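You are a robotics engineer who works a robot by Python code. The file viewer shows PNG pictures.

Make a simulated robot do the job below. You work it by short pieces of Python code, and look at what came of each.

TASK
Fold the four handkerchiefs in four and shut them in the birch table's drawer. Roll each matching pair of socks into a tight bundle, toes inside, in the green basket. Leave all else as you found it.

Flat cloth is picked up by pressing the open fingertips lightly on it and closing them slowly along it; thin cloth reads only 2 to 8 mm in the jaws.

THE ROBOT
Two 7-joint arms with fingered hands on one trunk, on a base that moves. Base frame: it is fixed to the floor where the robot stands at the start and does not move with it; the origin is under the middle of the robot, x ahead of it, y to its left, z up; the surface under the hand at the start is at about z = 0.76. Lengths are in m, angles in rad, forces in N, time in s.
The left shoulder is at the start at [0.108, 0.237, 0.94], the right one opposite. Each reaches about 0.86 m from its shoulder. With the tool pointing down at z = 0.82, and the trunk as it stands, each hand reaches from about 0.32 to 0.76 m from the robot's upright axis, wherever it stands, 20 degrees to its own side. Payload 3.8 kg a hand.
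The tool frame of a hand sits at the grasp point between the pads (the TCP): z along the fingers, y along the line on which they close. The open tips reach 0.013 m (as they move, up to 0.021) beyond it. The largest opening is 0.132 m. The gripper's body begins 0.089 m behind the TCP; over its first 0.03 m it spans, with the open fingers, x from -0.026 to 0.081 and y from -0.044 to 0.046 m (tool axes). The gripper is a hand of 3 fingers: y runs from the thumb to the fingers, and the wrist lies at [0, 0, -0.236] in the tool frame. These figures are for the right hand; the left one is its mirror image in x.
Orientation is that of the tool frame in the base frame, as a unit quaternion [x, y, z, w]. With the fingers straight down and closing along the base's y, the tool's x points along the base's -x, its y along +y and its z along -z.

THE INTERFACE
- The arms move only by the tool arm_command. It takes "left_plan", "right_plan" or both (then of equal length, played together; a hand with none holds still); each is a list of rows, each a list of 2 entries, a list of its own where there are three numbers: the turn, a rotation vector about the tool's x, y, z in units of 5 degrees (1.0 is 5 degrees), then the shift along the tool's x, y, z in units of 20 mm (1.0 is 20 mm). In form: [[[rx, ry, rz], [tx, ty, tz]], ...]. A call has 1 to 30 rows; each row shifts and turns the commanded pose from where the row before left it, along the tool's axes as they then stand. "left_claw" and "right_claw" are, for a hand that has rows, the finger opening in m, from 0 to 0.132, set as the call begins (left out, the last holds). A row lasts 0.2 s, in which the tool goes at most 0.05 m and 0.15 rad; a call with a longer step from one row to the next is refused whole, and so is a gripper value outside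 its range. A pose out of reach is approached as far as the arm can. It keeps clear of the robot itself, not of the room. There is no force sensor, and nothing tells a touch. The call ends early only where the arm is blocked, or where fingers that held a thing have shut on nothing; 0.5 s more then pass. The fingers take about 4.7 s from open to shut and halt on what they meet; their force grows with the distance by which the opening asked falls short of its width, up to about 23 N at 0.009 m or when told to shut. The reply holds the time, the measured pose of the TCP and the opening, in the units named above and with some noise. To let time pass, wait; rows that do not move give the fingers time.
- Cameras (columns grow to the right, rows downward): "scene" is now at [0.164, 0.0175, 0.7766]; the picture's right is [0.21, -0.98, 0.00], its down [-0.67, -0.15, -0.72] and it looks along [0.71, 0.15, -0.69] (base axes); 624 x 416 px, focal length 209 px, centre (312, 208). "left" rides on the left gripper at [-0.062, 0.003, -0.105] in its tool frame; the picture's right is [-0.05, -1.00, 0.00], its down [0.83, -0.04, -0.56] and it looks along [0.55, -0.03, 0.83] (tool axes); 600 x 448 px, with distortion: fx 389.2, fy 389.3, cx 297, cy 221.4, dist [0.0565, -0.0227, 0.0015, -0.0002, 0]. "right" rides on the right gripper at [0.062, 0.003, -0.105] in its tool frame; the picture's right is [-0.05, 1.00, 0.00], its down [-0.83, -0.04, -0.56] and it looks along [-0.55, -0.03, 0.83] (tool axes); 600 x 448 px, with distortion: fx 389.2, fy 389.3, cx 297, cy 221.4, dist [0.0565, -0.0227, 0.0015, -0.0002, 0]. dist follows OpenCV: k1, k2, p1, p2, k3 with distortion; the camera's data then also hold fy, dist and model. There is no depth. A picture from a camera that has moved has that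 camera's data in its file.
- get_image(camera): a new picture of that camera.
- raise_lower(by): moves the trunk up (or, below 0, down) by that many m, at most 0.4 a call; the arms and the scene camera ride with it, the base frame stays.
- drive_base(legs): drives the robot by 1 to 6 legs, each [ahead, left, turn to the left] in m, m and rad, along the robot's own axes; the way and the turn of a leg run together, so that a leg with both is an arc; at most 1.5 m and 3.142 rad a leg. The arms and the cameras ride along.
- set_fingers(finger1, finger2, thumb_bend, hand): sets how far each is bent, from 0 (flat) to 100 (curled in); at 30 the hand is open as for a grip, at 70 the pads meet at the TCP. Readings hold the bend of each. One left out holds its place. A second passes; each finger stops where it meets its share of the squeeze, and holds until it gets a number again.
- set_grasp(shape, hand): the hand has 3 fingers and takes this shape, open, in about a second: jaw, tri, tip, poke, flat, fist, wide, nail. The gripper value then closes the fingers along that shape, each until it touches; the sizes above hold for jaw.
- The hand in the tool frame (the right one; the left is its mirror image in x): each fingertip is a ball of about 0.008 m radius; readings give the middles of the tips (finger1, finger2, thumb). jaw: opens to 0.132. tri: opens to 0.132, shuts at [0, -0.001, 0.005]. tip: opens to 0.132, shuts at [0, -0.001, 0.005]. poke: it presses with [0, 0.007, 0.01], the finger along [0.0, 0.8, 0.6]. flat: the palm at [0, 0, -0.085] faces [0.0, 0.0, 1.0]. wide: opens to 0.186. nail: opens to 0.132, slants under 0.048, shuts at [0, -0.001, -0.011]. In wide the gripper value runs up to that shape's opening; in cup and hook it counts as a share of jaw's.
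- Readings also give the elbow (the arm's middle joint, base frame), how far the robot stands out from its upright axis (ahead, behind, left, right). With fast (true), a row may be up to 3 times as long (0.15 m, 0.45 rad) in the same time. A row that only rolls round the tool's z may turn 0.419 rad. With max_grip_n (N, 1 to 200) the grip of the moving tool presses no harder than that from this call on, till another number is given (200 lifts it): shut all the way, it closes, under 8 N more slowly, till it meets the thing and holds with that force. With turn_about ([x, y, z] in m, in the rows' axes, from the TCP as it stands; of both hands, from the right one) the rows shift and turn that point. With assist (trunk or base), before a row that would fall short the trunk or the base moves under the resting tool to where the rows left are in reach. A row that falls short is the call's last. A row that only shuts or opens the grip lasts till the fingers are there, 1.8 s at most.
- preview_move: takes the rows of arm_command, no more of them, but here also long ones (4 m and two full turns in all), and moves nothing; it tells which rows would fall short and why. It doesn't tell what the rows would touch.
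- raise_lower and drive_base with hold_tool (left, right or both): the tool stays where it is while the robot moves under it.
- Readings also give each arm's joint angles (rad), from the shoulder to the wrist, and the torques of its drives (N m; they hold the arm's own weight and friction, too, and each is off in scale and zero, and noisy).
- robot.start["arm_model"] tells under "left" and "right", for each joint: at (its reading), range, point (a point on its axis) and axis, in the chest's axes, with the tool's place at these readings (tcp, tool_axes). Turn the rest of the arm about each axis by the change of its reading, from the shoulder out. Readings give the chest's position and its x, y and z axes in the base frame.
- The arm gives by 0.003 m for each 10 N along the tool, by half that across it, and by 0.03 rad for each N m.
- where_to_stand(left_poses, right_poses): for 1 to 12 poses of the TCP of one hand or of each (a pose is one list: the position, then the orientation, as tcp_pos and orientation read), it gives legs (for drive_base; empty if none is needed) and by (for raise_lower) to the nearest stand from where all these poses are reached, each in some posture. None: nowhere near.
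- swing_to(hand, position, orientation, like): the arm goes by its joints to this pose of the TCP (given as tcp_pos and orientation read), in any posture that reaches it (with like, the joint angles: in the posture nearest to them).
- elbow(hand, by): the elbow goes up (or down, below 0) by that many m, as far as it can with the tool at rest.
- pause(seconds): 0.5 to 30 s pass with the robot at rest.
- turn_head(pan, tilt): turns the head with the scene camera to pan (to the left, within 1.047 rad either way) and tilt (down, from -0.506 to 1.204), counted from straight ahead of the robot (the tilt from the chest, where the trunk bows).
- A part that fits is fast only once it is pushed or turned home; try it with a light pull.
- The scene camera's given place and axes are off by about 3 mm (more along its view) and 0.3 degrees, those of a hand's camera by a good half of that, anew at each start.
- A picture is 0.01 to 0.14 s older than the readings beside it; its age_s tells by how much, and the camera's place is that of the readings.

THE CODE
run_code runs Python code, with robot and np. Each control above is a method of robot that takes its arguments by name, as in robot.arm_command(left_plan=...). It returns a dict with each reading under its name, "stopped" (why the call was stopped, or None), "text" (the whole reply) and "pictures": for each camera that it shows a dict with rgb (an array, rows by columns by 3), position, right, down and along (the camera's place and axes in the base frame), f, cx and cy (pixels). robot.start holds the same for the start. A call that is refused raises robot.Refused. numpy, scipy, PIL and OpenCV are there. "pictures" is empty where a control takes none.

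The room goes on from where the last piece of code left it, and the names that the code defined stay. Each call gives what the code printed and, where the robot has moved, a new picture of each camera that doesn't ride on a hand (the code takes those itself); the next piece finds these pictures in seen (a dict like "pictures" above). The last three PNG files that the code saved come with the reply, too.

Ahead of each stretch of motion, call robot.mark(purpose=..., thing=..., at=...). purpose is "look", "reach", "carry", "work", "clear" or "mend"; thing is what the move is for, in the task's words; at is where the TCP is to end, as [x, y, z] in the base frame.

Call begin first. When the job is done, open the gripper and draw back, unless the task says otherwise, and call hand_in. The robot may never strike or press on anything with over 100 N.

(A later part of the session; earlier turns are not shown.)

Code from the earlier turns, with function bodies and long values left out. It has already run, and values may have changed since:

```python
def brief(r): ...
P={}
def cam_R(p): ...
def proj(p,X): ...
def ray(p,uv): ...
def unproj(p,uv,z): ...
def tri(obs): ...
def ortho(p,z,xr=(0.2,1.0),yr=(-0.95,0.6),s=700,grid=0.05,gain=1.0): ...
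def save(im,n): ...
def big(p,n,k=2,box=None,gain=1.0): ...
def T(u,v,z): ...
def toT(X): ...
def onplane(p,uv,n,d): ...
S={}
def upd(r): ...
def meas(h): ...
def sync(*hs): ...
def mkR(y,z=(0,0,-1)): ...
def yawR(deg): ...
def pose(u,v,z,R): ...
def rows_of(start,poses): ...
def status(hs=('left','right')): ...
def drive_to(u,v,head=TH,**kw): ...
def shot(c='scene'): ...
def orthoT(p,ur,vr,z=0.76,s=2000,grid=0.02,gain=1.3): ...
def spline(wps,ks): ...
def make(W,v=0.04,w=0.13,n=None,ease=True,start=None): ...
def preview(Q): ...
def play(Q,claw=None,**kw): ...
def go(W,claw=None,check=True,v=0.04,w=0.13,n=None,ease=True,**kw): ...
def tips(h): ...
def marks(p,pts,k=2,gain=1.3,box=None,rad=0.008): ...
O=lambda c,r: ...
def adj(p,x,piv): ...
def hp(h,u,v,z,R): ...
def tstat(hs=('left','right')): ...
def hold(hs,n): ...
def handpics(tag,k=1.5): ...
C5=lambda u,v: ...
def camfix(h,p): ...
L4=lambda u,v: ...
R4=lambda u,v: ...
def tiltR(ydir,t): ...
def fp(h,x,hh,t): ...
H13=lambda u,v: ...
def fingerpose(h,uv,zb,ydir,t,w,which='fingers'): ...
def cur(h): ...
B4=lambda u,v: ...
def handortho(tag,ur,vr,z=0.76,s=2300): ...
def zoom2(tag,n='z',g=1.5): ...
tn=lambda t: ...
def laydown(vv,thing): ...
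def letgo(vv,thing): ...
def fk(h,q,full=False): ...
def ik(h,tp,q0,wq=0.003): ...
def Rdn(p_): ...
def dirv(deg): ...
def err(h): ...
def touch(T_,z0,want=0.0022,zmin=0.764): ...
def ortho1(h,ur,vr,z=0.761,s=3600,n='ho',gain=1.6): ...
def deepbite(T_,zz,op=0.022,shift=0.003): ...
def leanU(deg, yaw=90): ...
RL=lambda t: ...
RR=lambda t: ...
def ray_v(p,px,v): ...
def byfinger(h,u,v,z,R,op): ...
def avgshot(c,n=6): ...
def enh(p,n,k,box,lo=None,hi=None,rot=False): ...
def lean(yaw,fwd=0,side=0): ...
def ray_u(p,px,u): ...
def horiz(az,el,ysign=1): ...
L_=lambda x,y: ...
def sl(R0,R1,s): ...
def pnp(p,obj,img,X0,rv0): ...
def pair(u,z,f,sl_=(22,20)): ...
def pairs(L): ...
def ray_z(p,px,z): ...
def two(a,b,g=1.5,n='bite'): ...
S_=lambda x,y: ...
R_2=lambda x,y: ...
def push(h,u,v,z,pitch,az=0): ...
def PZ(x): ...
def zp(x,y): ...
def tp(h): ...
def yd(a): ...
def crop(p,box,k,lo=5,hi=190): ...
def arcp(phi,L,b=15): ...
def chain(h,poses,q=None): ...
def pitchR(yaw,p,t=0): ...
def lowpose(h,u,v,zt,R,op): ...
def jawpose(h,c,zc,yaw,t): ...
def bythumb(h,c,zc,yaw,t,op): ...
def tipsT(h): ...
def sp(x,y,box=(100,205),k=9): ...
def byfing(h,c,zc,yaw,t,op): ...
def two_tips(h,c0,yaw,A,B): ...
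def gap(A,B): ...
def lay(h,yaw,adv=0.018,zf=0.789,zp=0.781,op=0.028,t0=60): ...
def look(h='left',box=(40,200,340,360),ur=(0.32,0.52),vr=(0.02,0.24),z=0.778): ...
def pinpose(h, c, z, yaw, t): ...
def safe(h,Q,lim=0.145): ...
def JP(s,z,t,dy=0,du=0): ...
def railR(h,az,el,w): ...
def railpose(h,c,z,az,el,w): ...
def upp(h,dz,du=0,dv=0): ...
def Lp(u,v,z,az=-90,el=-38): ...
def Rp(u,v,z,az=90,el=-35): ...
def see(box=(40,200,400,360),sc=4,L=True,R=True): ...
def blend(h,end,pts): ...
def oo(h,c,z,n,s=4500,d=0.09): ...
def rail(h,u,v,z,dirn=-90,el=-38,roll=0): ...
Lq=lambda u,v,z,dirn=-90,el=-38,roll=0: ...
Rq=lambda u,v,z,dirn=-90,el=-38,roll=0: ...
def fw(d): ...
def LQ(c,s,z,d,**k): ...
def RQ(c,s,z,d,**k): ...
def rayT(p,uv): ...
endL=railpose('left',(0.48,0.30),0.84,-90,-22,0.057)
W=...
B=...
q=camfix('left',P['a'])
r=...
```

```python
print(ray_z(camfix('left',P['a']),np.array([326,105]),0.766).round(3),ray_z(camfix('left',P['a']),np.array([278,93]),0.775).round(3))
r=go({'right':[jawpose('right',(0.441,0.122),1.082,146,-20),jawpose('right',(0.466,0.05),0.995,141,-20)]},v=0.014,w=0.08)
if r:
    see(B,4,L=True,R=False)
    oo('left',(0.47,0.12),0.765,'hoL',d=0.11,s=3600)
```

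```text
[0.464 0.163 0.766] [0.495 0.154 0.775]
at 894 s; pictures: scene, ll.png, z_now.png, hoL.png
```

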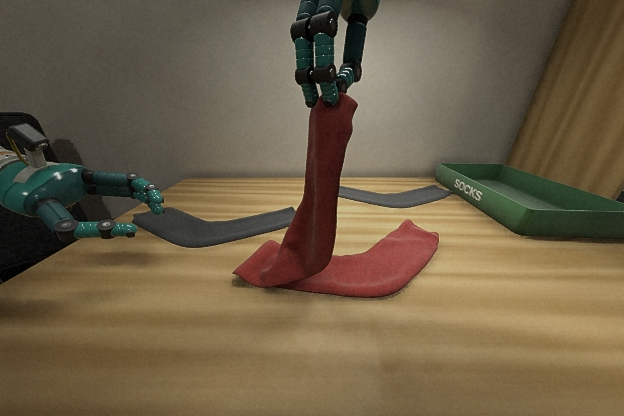

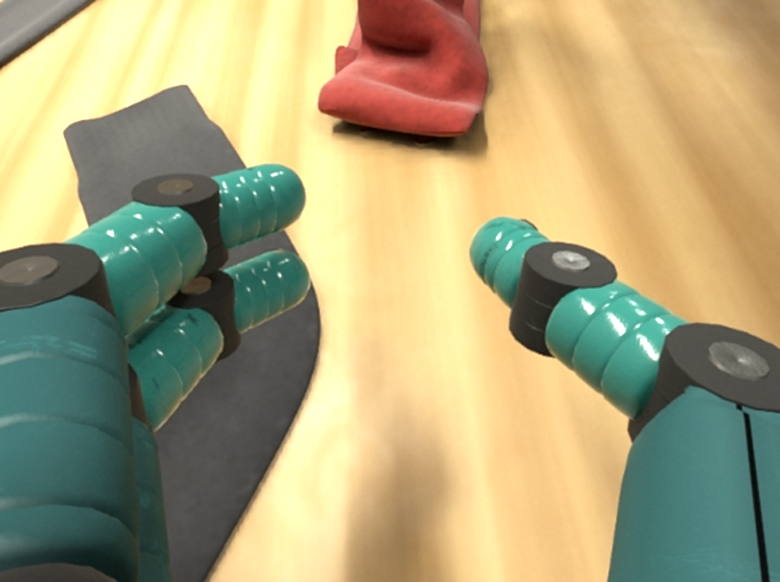

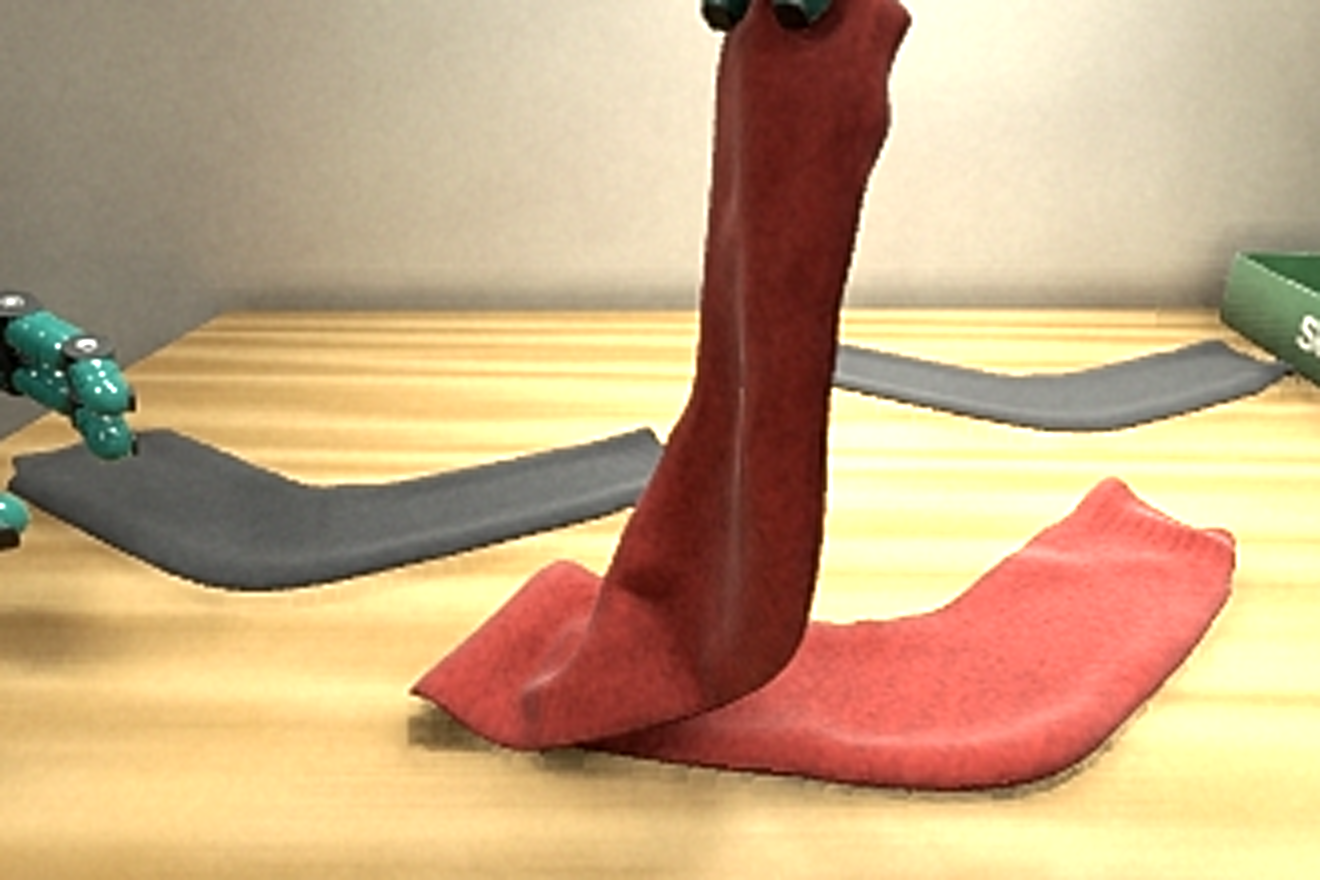

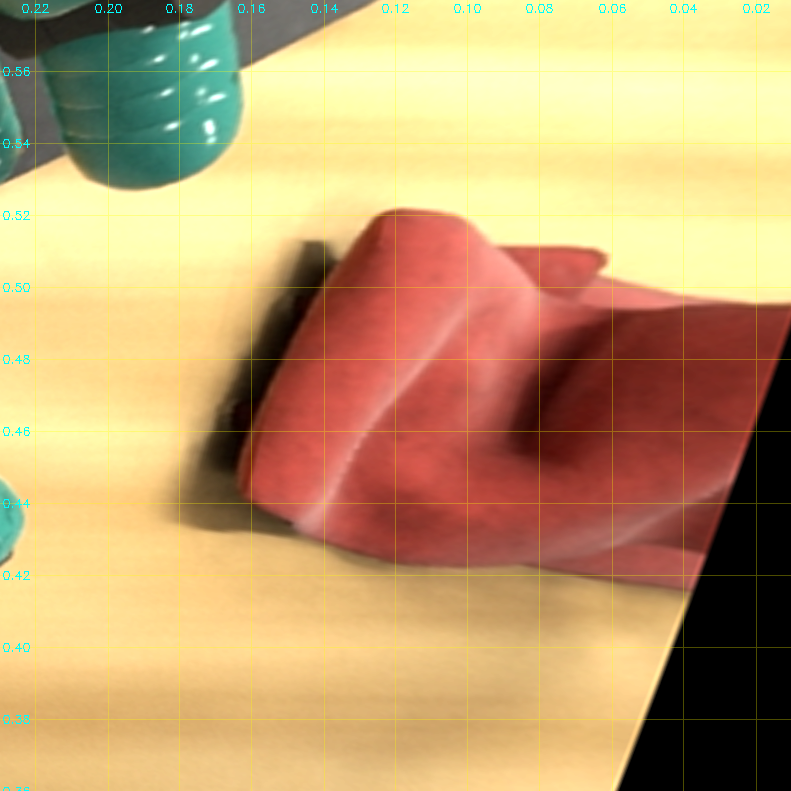

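```python
r=go({'right':[jawpose('right',(0.485,-0.003),0.94,139,-22),jawpose('right',(0.508,-0.06),0.885,137,-24)]},v=0.014,w=0.08)
if r:
    B=(210,170,460,320)
    see(B,6,L=True,R=True)
```

```text
at 897 s; pictures: scene, ll.png, rr.png, z_now.png
```

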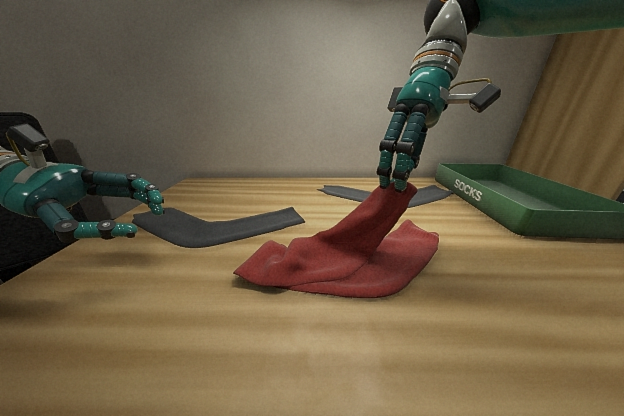

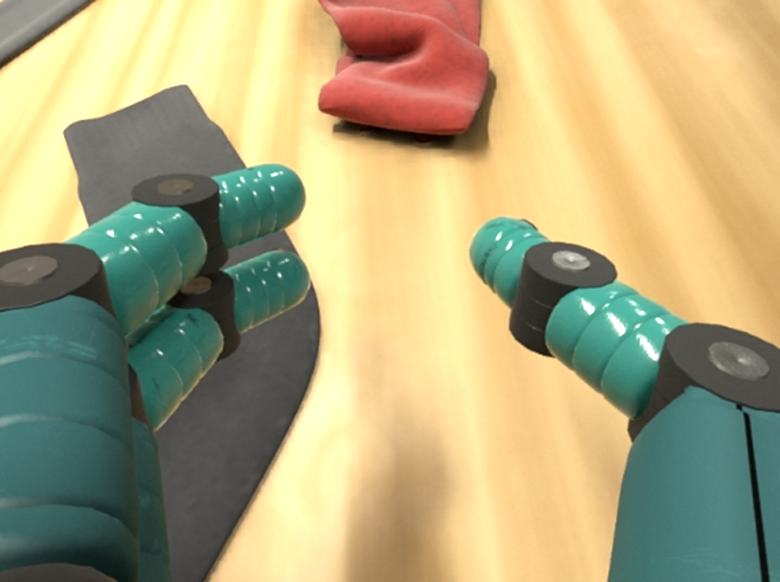

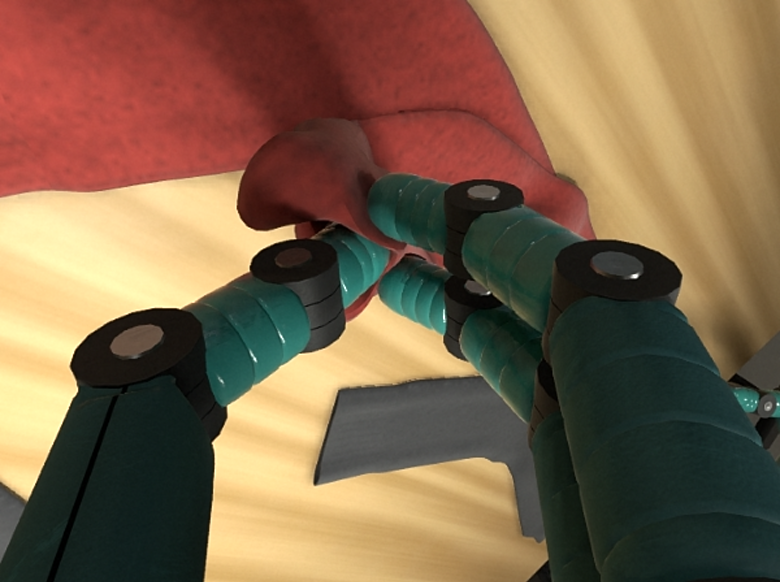

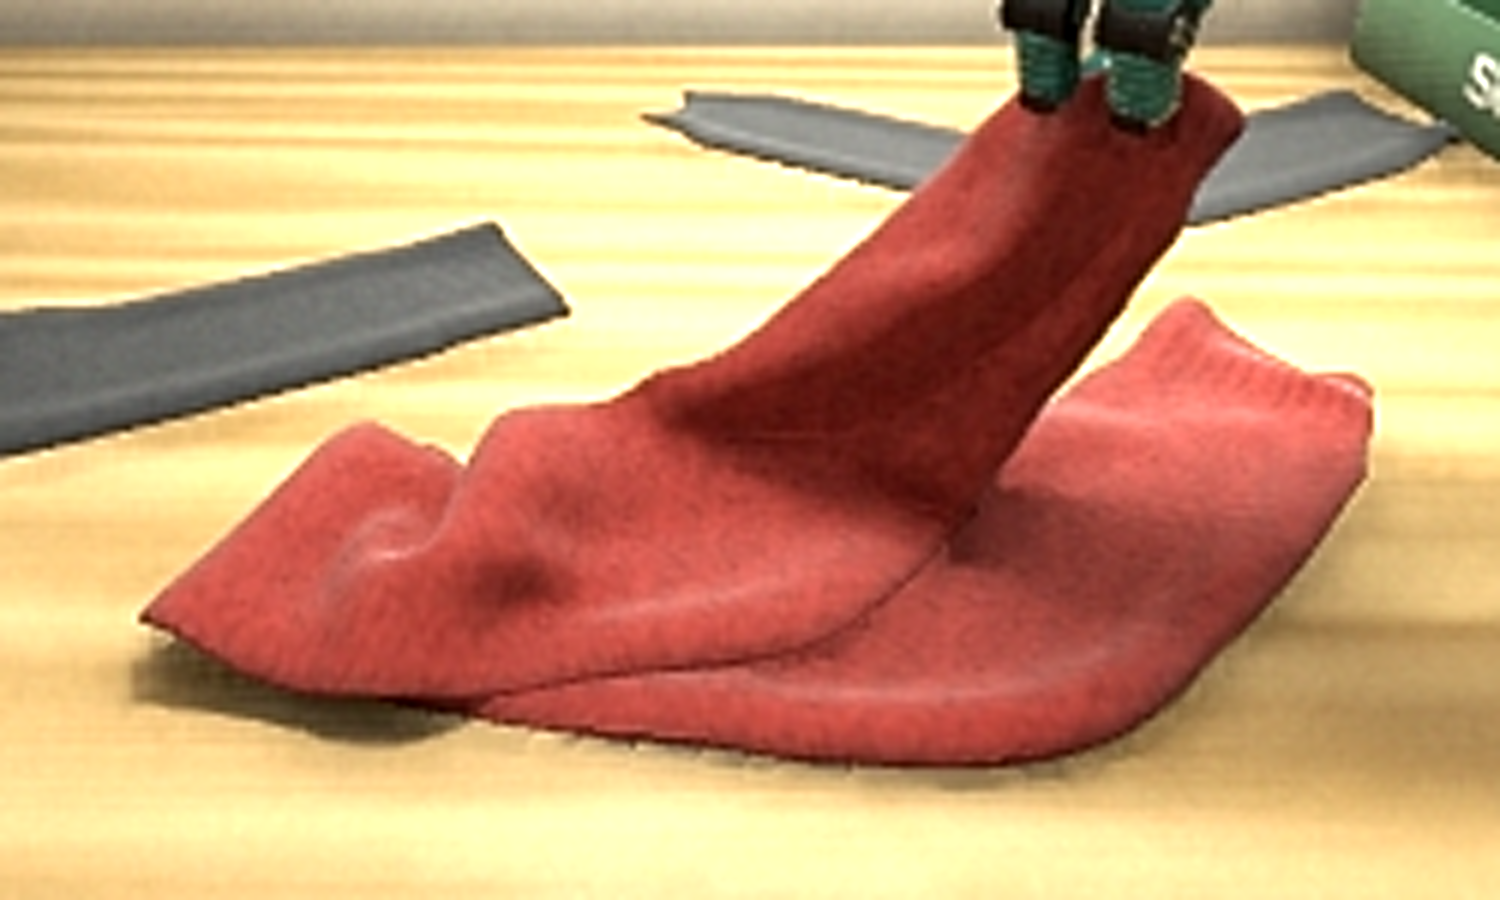

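```python
r=go({'right':[jawpose('right',(0.475,-0.035),0.94,128,-22),jawpose('right',(0.452,-0.062),0.945,118,-26)]},v=0.014,w=0.08)
if r:
    see(B,6,L=True,R=False)
```

```text
at 900 s; pictures: scene, ll.png, z_now.png
```

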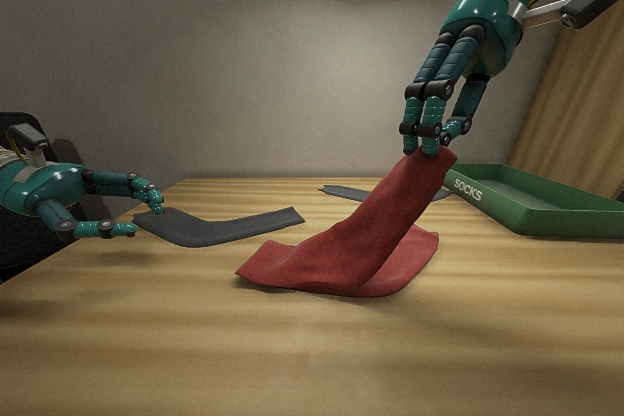

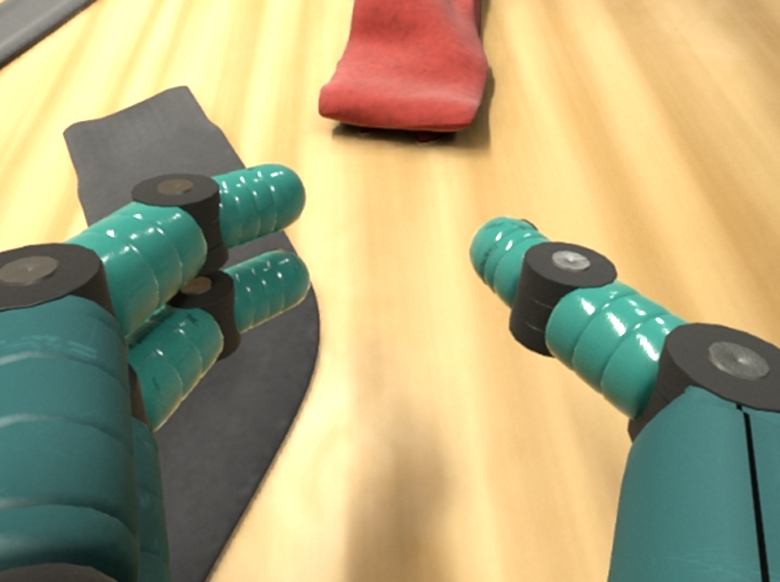

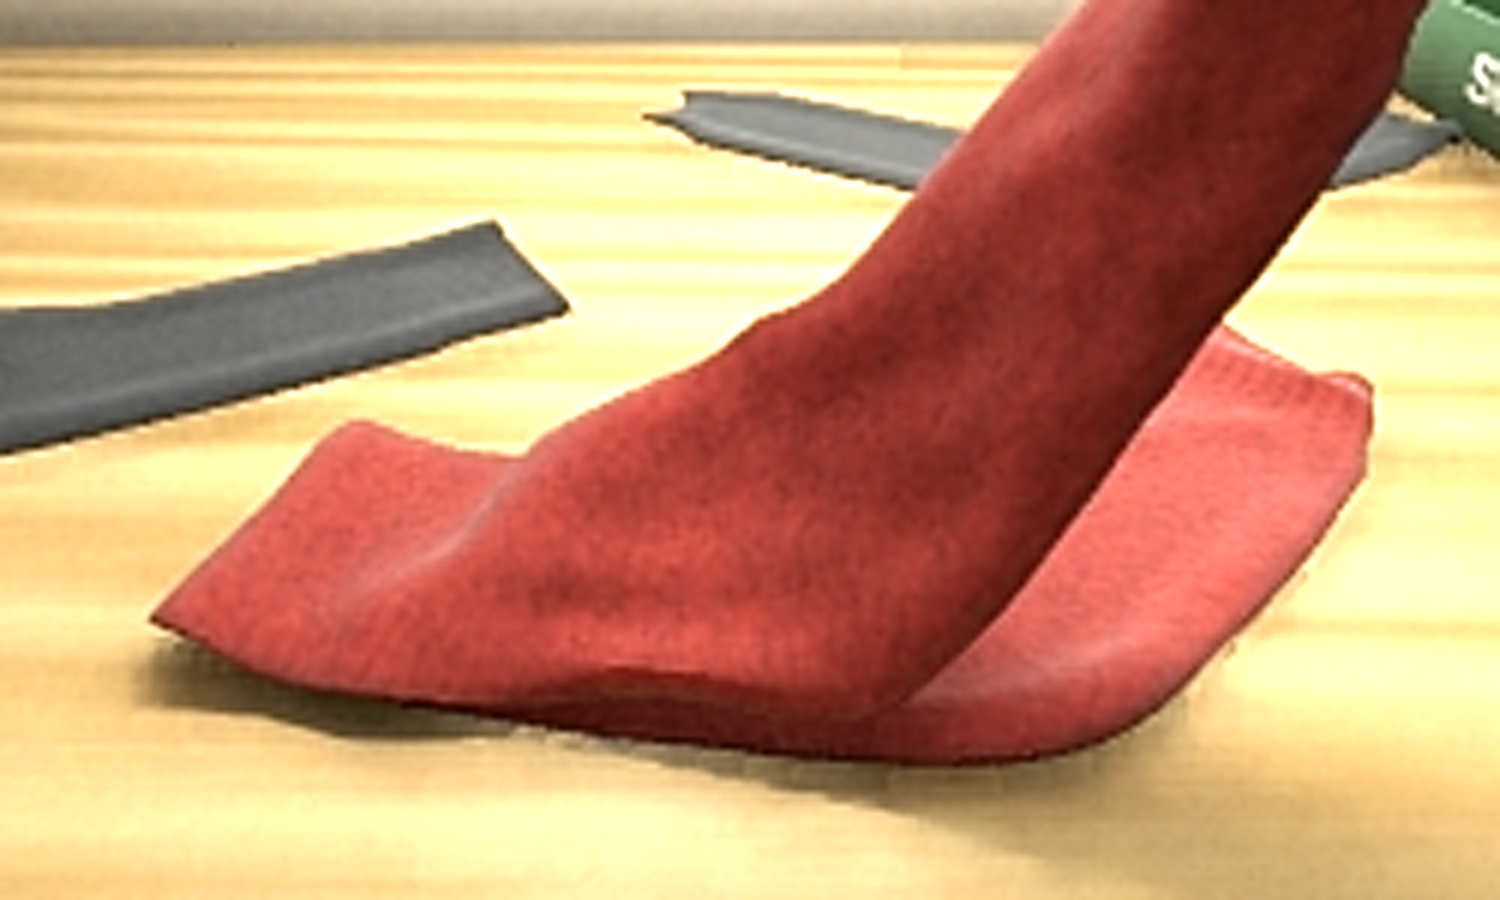

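```python
r=go({'right':[jawpose('right',(0.455,-0.095),0.938,118,-30)]},v=0.008,w=0.08)
if r:
    see(B,6,L=True,R=False)
```

```text
at 902 s; pictures: scene, ll.png, z_now.png
```

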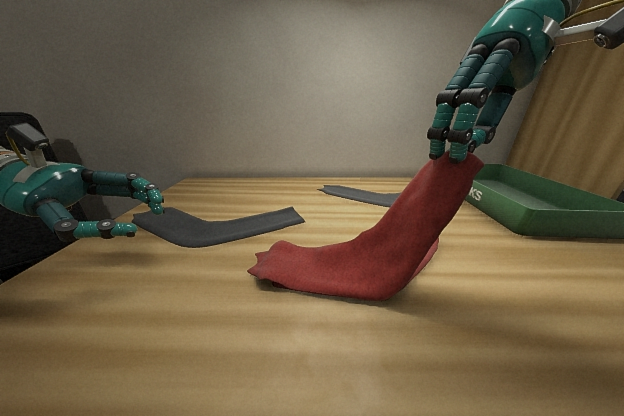

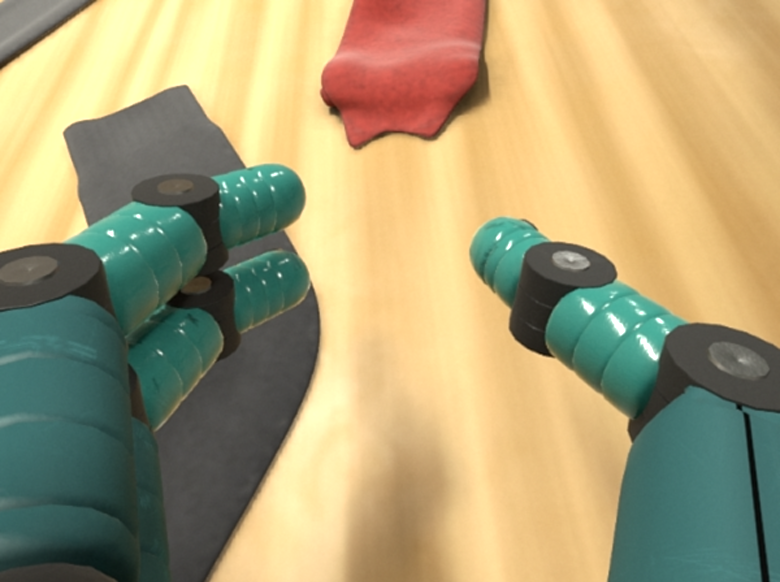

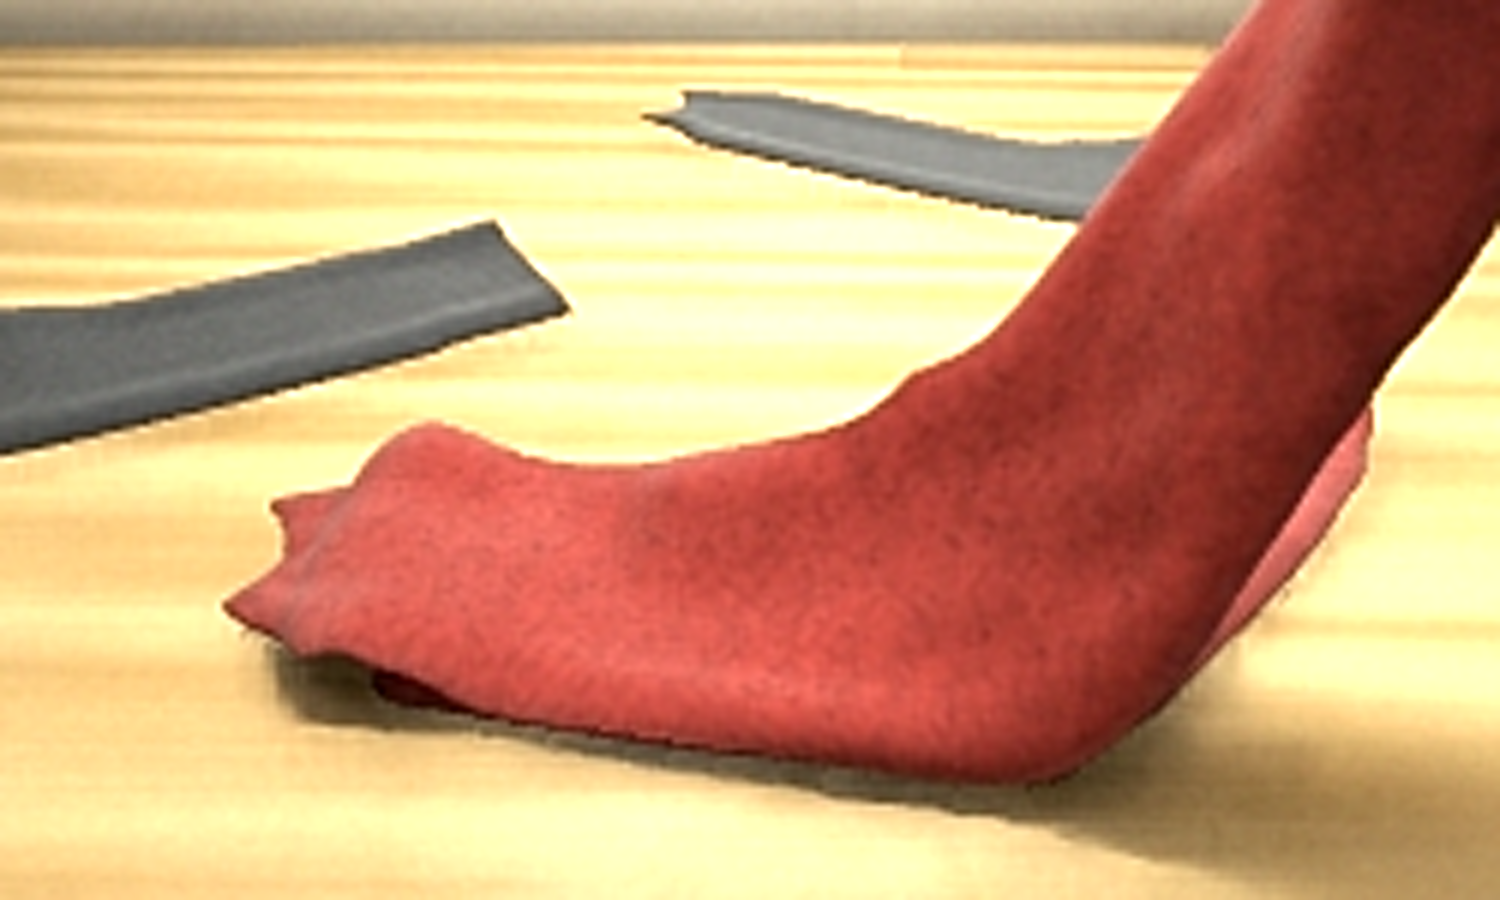

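```python
r=go({'right':[jawpose('right',(0.478,-0.10),0.895,125,-30),jawpose('right',(0.512,-0.117),0.845,132,-30),jawpose('right',(0.537,-0.135),0.80,136,-26)]},v=0.014,w=0.08)
if r:
    see(B,6,L=False,R=True)
    save(orthoT(P['b'],(0.38,0.66),(-0.22,0.22),z=0.766,s=3000,gain=1.4),'o1')
```

```text
at 905 s; pictures: scene, rr.png, z_now.png, o1.png
```

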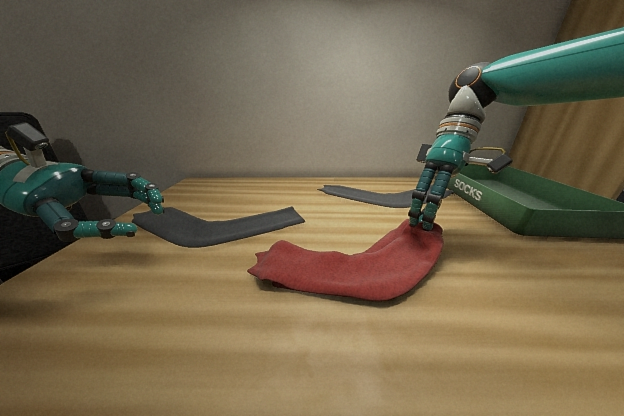

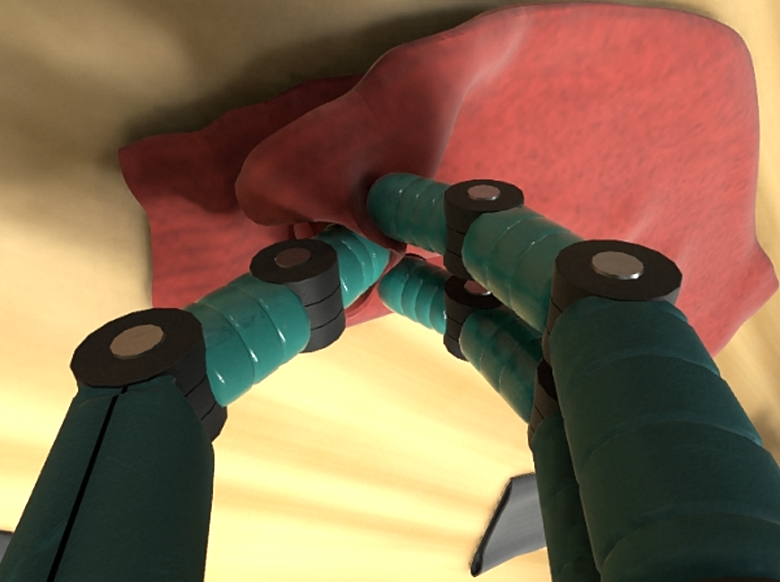

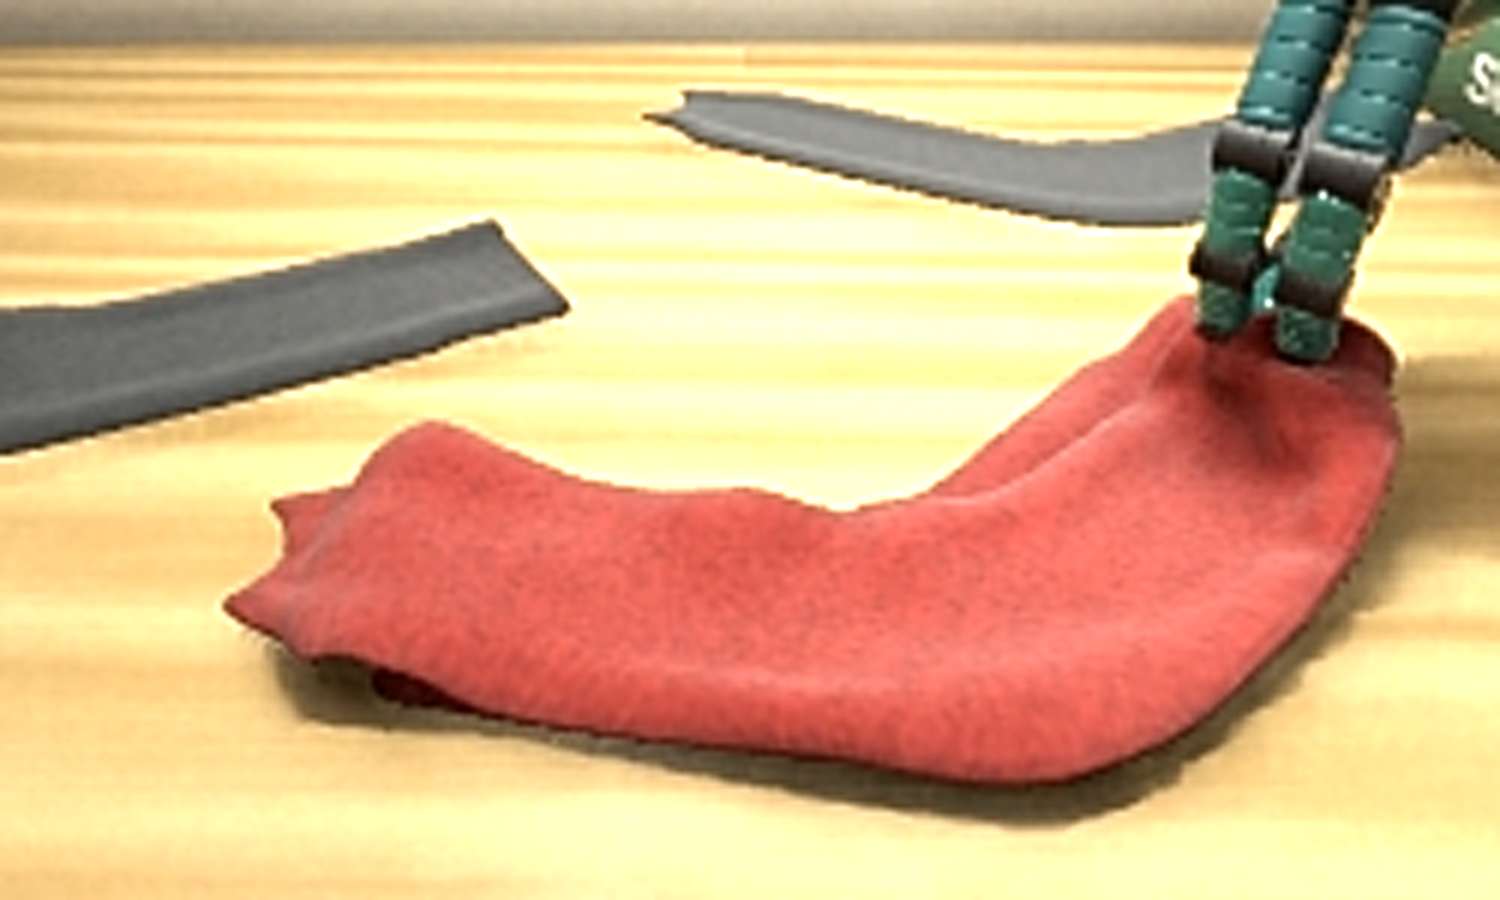

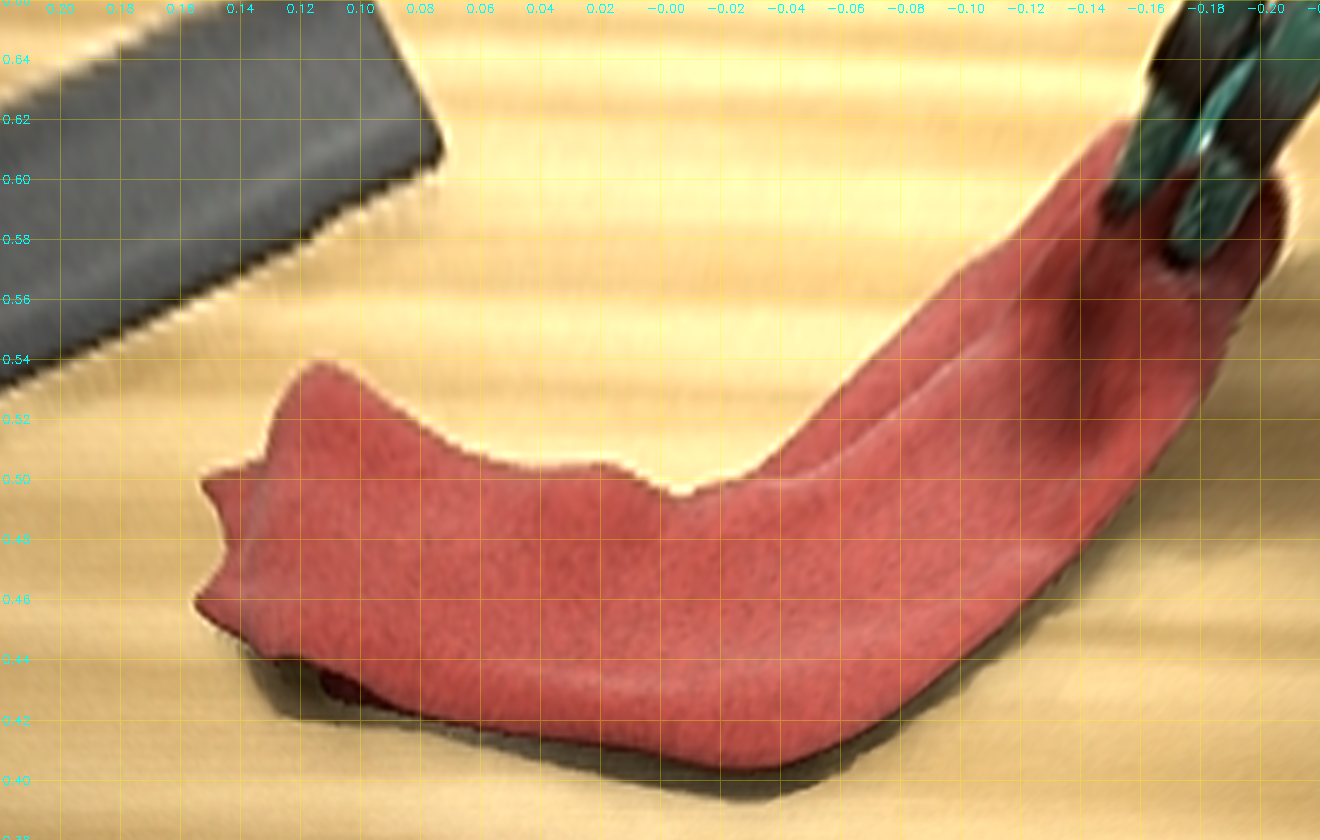

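```python
r=go({'right':[jawpose('right',(0.556,-0.126),0.803,138,-24),jawpose('right',(0.555,-0.132),0.785,138,-18)]},v=0.008,w=0.08)
if r:
    see(B,6,L=False,R=True)
    save(orthoT(P['b'],(0.38,0.66),(-0.22,0.22),z=0.766,s=3000,gain=1.4),'o1')
```

```text
at 907 s; pictures: scene, rr.png, z_now.png, o1.png
```

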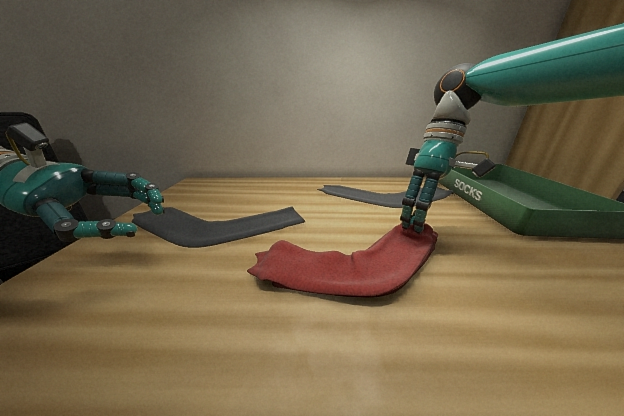

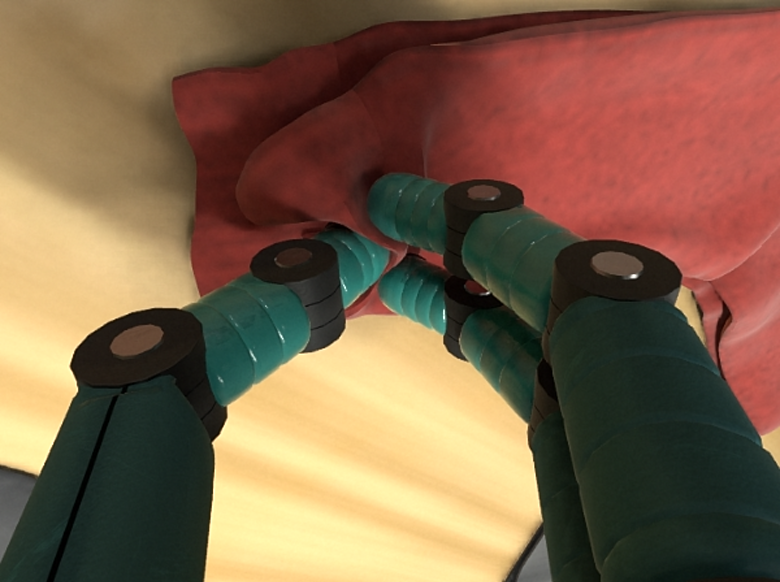

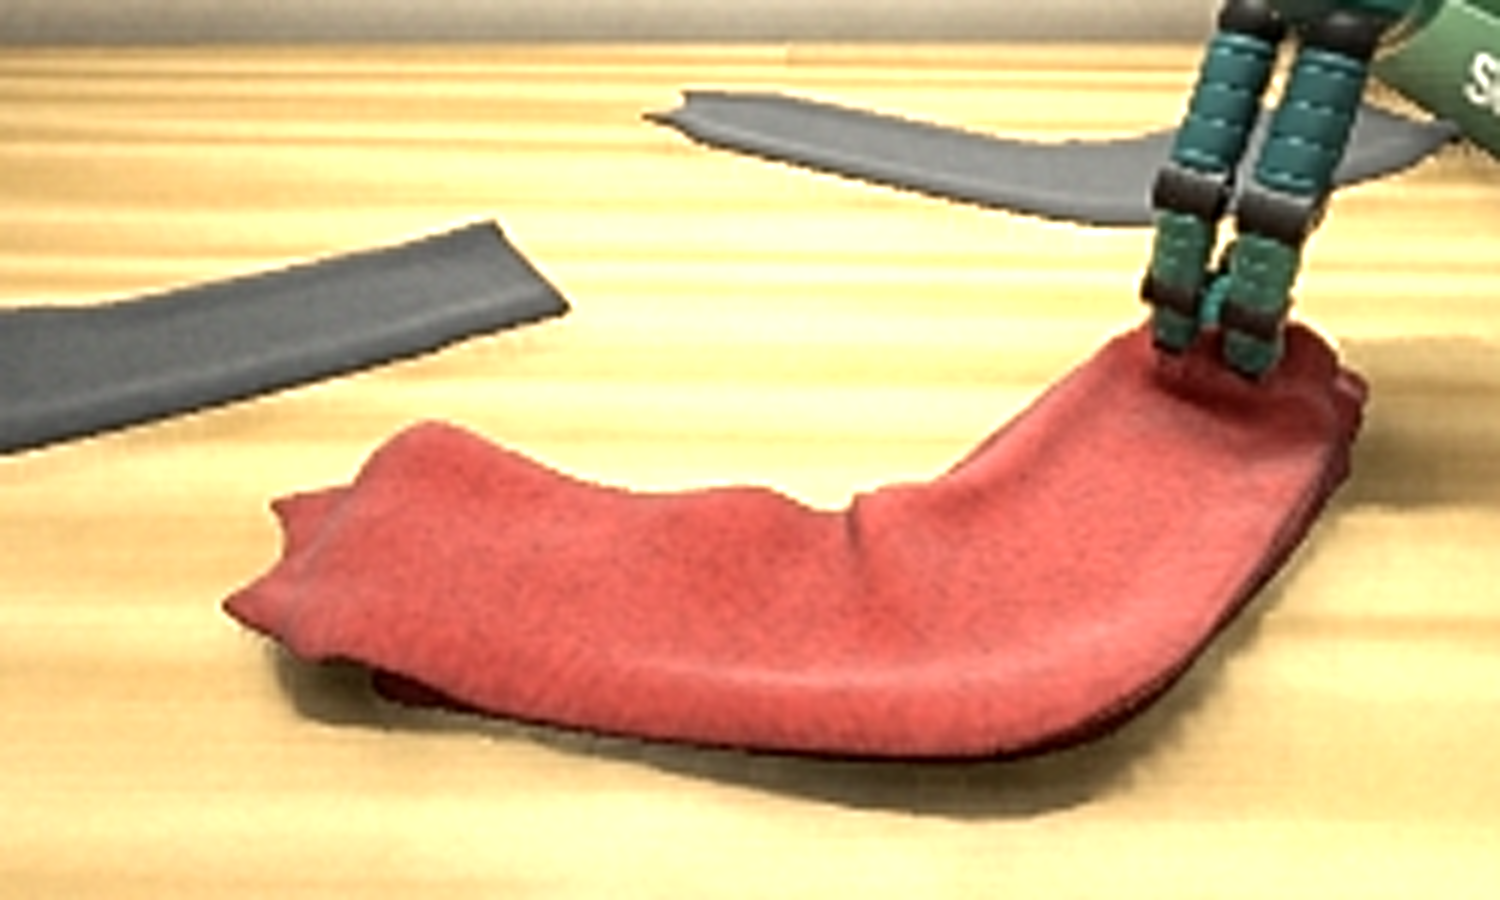

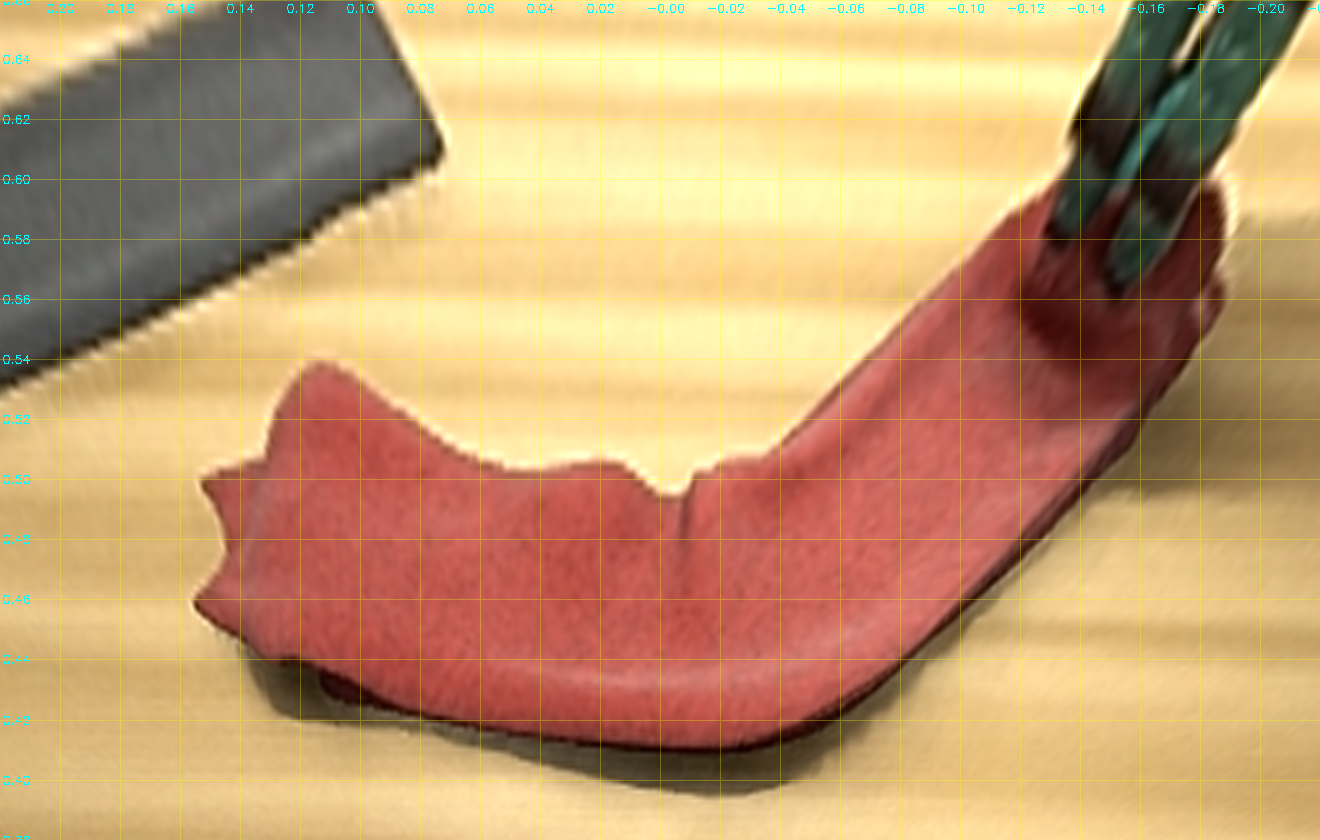

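```python
e=np.array(yd(138))
Q=[jawpose('right',np.array((0.557,-0.136))-e*0.003*i,0.783+0.0004*i,138,-16) for i in range(1,8)]
robot.mark(purpose='clear',thing='red socks',at=list(T(0.575,-0.152,0.81)))
r=play({'right':Q},{'right':0.035})
r=go({'right':[jawpose('right',(0.574,-0.152),0.815,136,-18)]},v=0.02)
robot.mark(purpose='reach',thing='red socks',at=list(T(0.47,0.06,0.81)))
WR=0.031;WL=0.057
W={'right':blend('right',Rp(0.468,0.055,0.812,88,-38),[(0.55,-0.11,0.835),(0.50,-0.02,0.835)]),
   'left':[Lp(0.48,0.27,0.83,-91,-28),Lp(0.48,0.23,0.815,-93,-34),Lp(0.48,0.195,0.795,-95,-38)]}
r=go(W,claw={'right':0.013},v=0.03,w=0.13)
upd(robot.set_fingers(finger1=100,hand='right'))
print(S['right_fingertips'],S['left_fingertips'])
B=(190,190,460,320)
see(B,5.5,R=False);oo('left',(0.475,0.12),0.768,'hoL',d=0.08,s=5000)
```

```text
[[0.0121, -0.0151, -0.0113], [-0.012, 0.0137, 0.0055], [0.0003, -0.017, 0.0038]] [[-0.0118, 0.0278, 0.0046], [0.0122, 0.0272, 0.0055], [-0.0004, -0.0295, 0.0039]]
at 915 s; pictures: scene, ll.png, z_now.png, hoL.png
```

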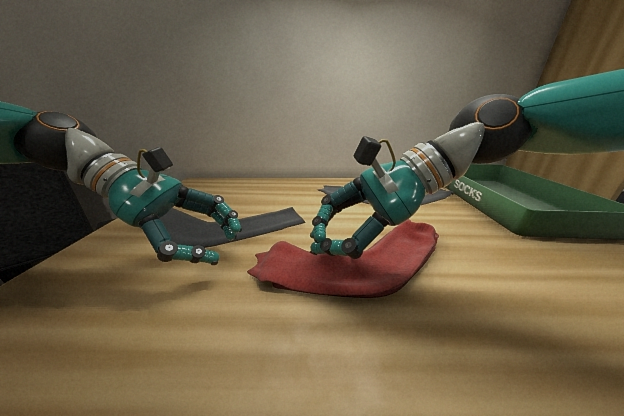

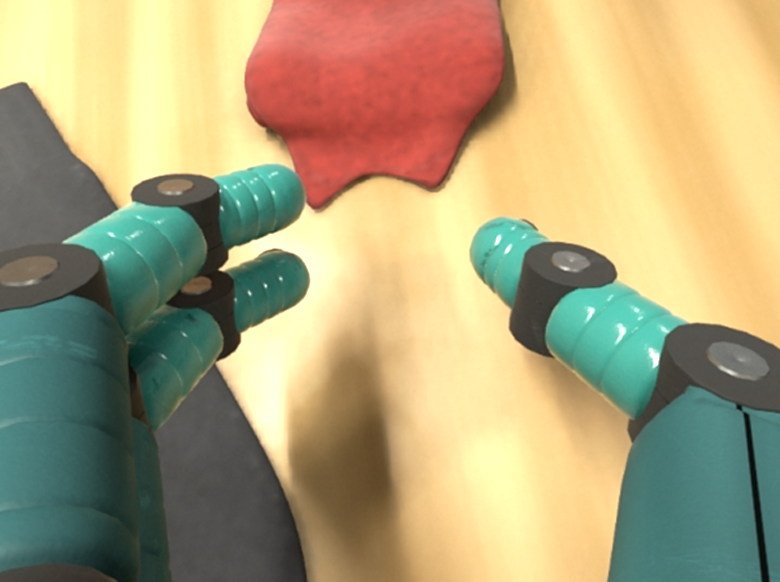

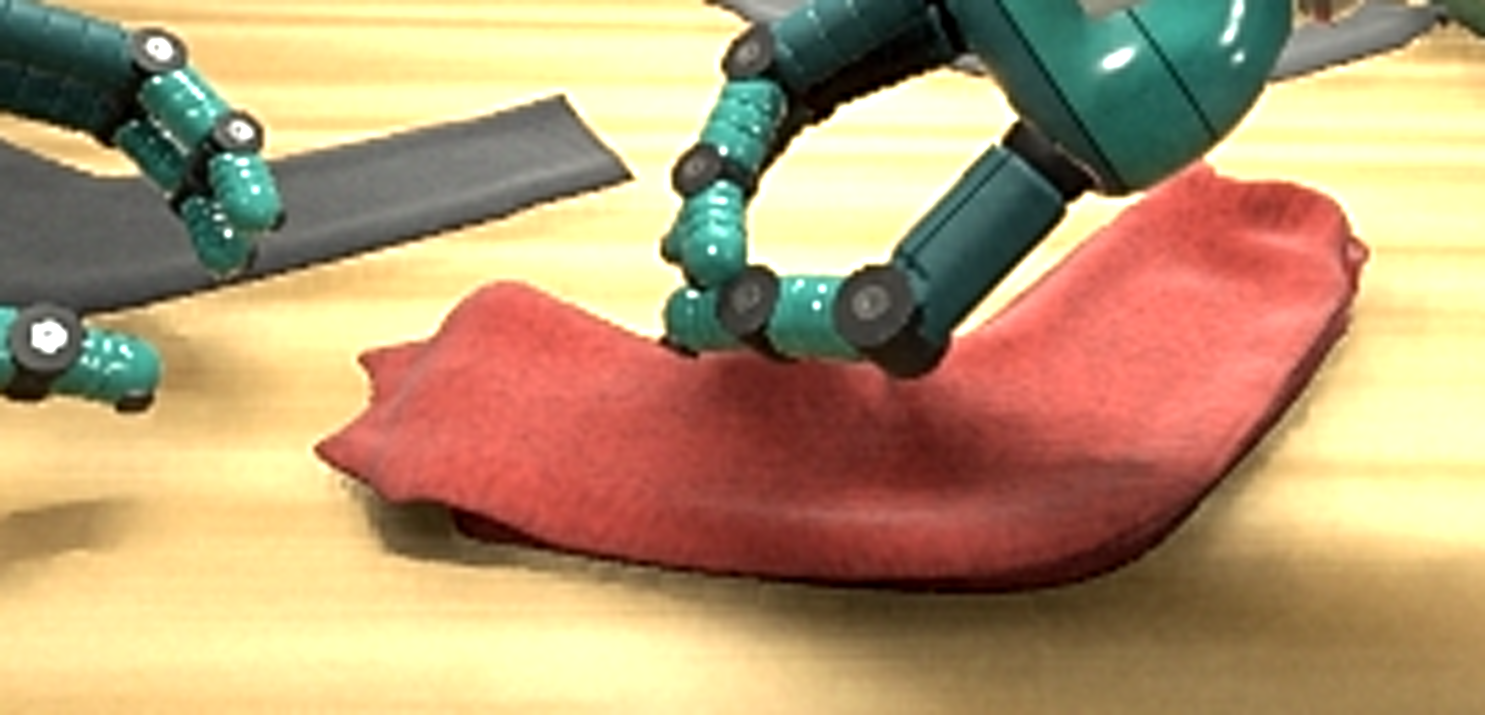

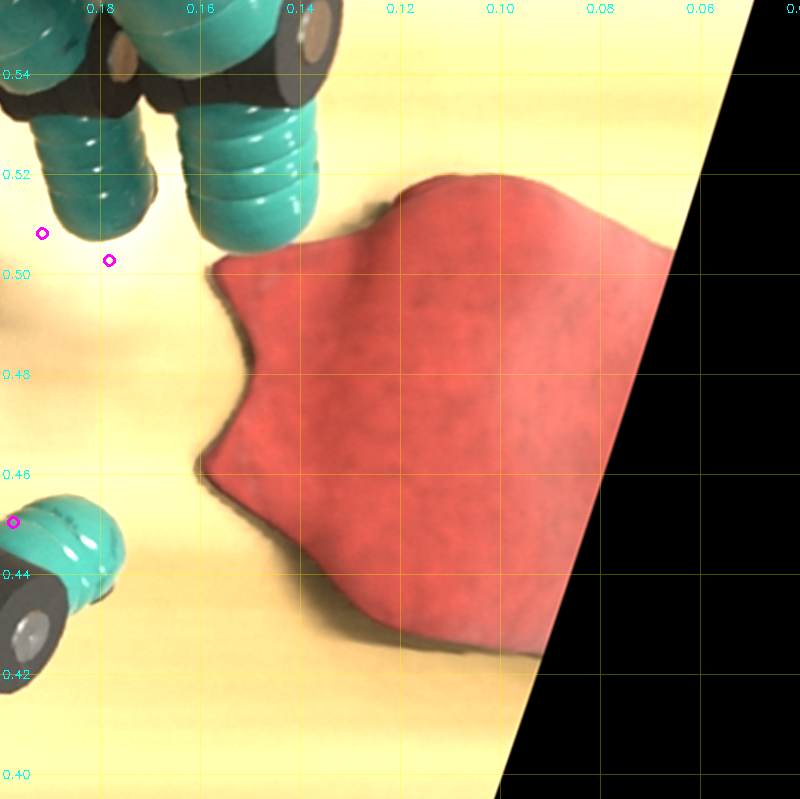

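```python
upd(robot.set_fingers(finger1=100,hand='left'))
FT={h:np.array(S[h+'_fingertips']) for h in ('left','right')};print(FT)
robot.mark(purpose='work',thing='red socks',at=list(T(0.474,0.094,0.773)))
W={'right':[Rq(0.472,0.085,0.803,-93,-36),Rq(0.473,0.093,0.79,-93,-35),Rq(0.473,0.093,0.7735,-93,-35)],
   'left':[Lq(0.48,0.19,0.787,-94),Lq(0.479,0.185,0.778,-94),Lq(0.479,0.182,0.7705,-94)]}
r=go(W,v=0.015)
print(tipsT('right')[1:],err('right'),tipsT('left')[1:],err('left'))
B=(180,210,380,330)
see(B,7)
```

```text
{'left': array([[-0.0119, -0.0174, -0.0186],
       [ 0.0122,  0.0272,  0.0055],
       [-0.0004, -0.0295,  0.0039]]), 'right': array([[ 0.0121, -0.0167, -0.0195],
       [-0.012 ,  0.0137,  0.0055],
       [-0.0003, -0.018 ,  0.0048]])}
[[0.4894 0.091  0.7737]
 [0.4582 0.0928 0.7752]] [-0.00040426 -0.0009993   0.00021208] [[0.5084 0.1793 0.7712]
 [0.4504 0.1833 0.7714]] [ 0.00039388 -0.0006572   0.00077502]
at 918 s; pictures: scene, ll.png, rr.png, z_now.png
```

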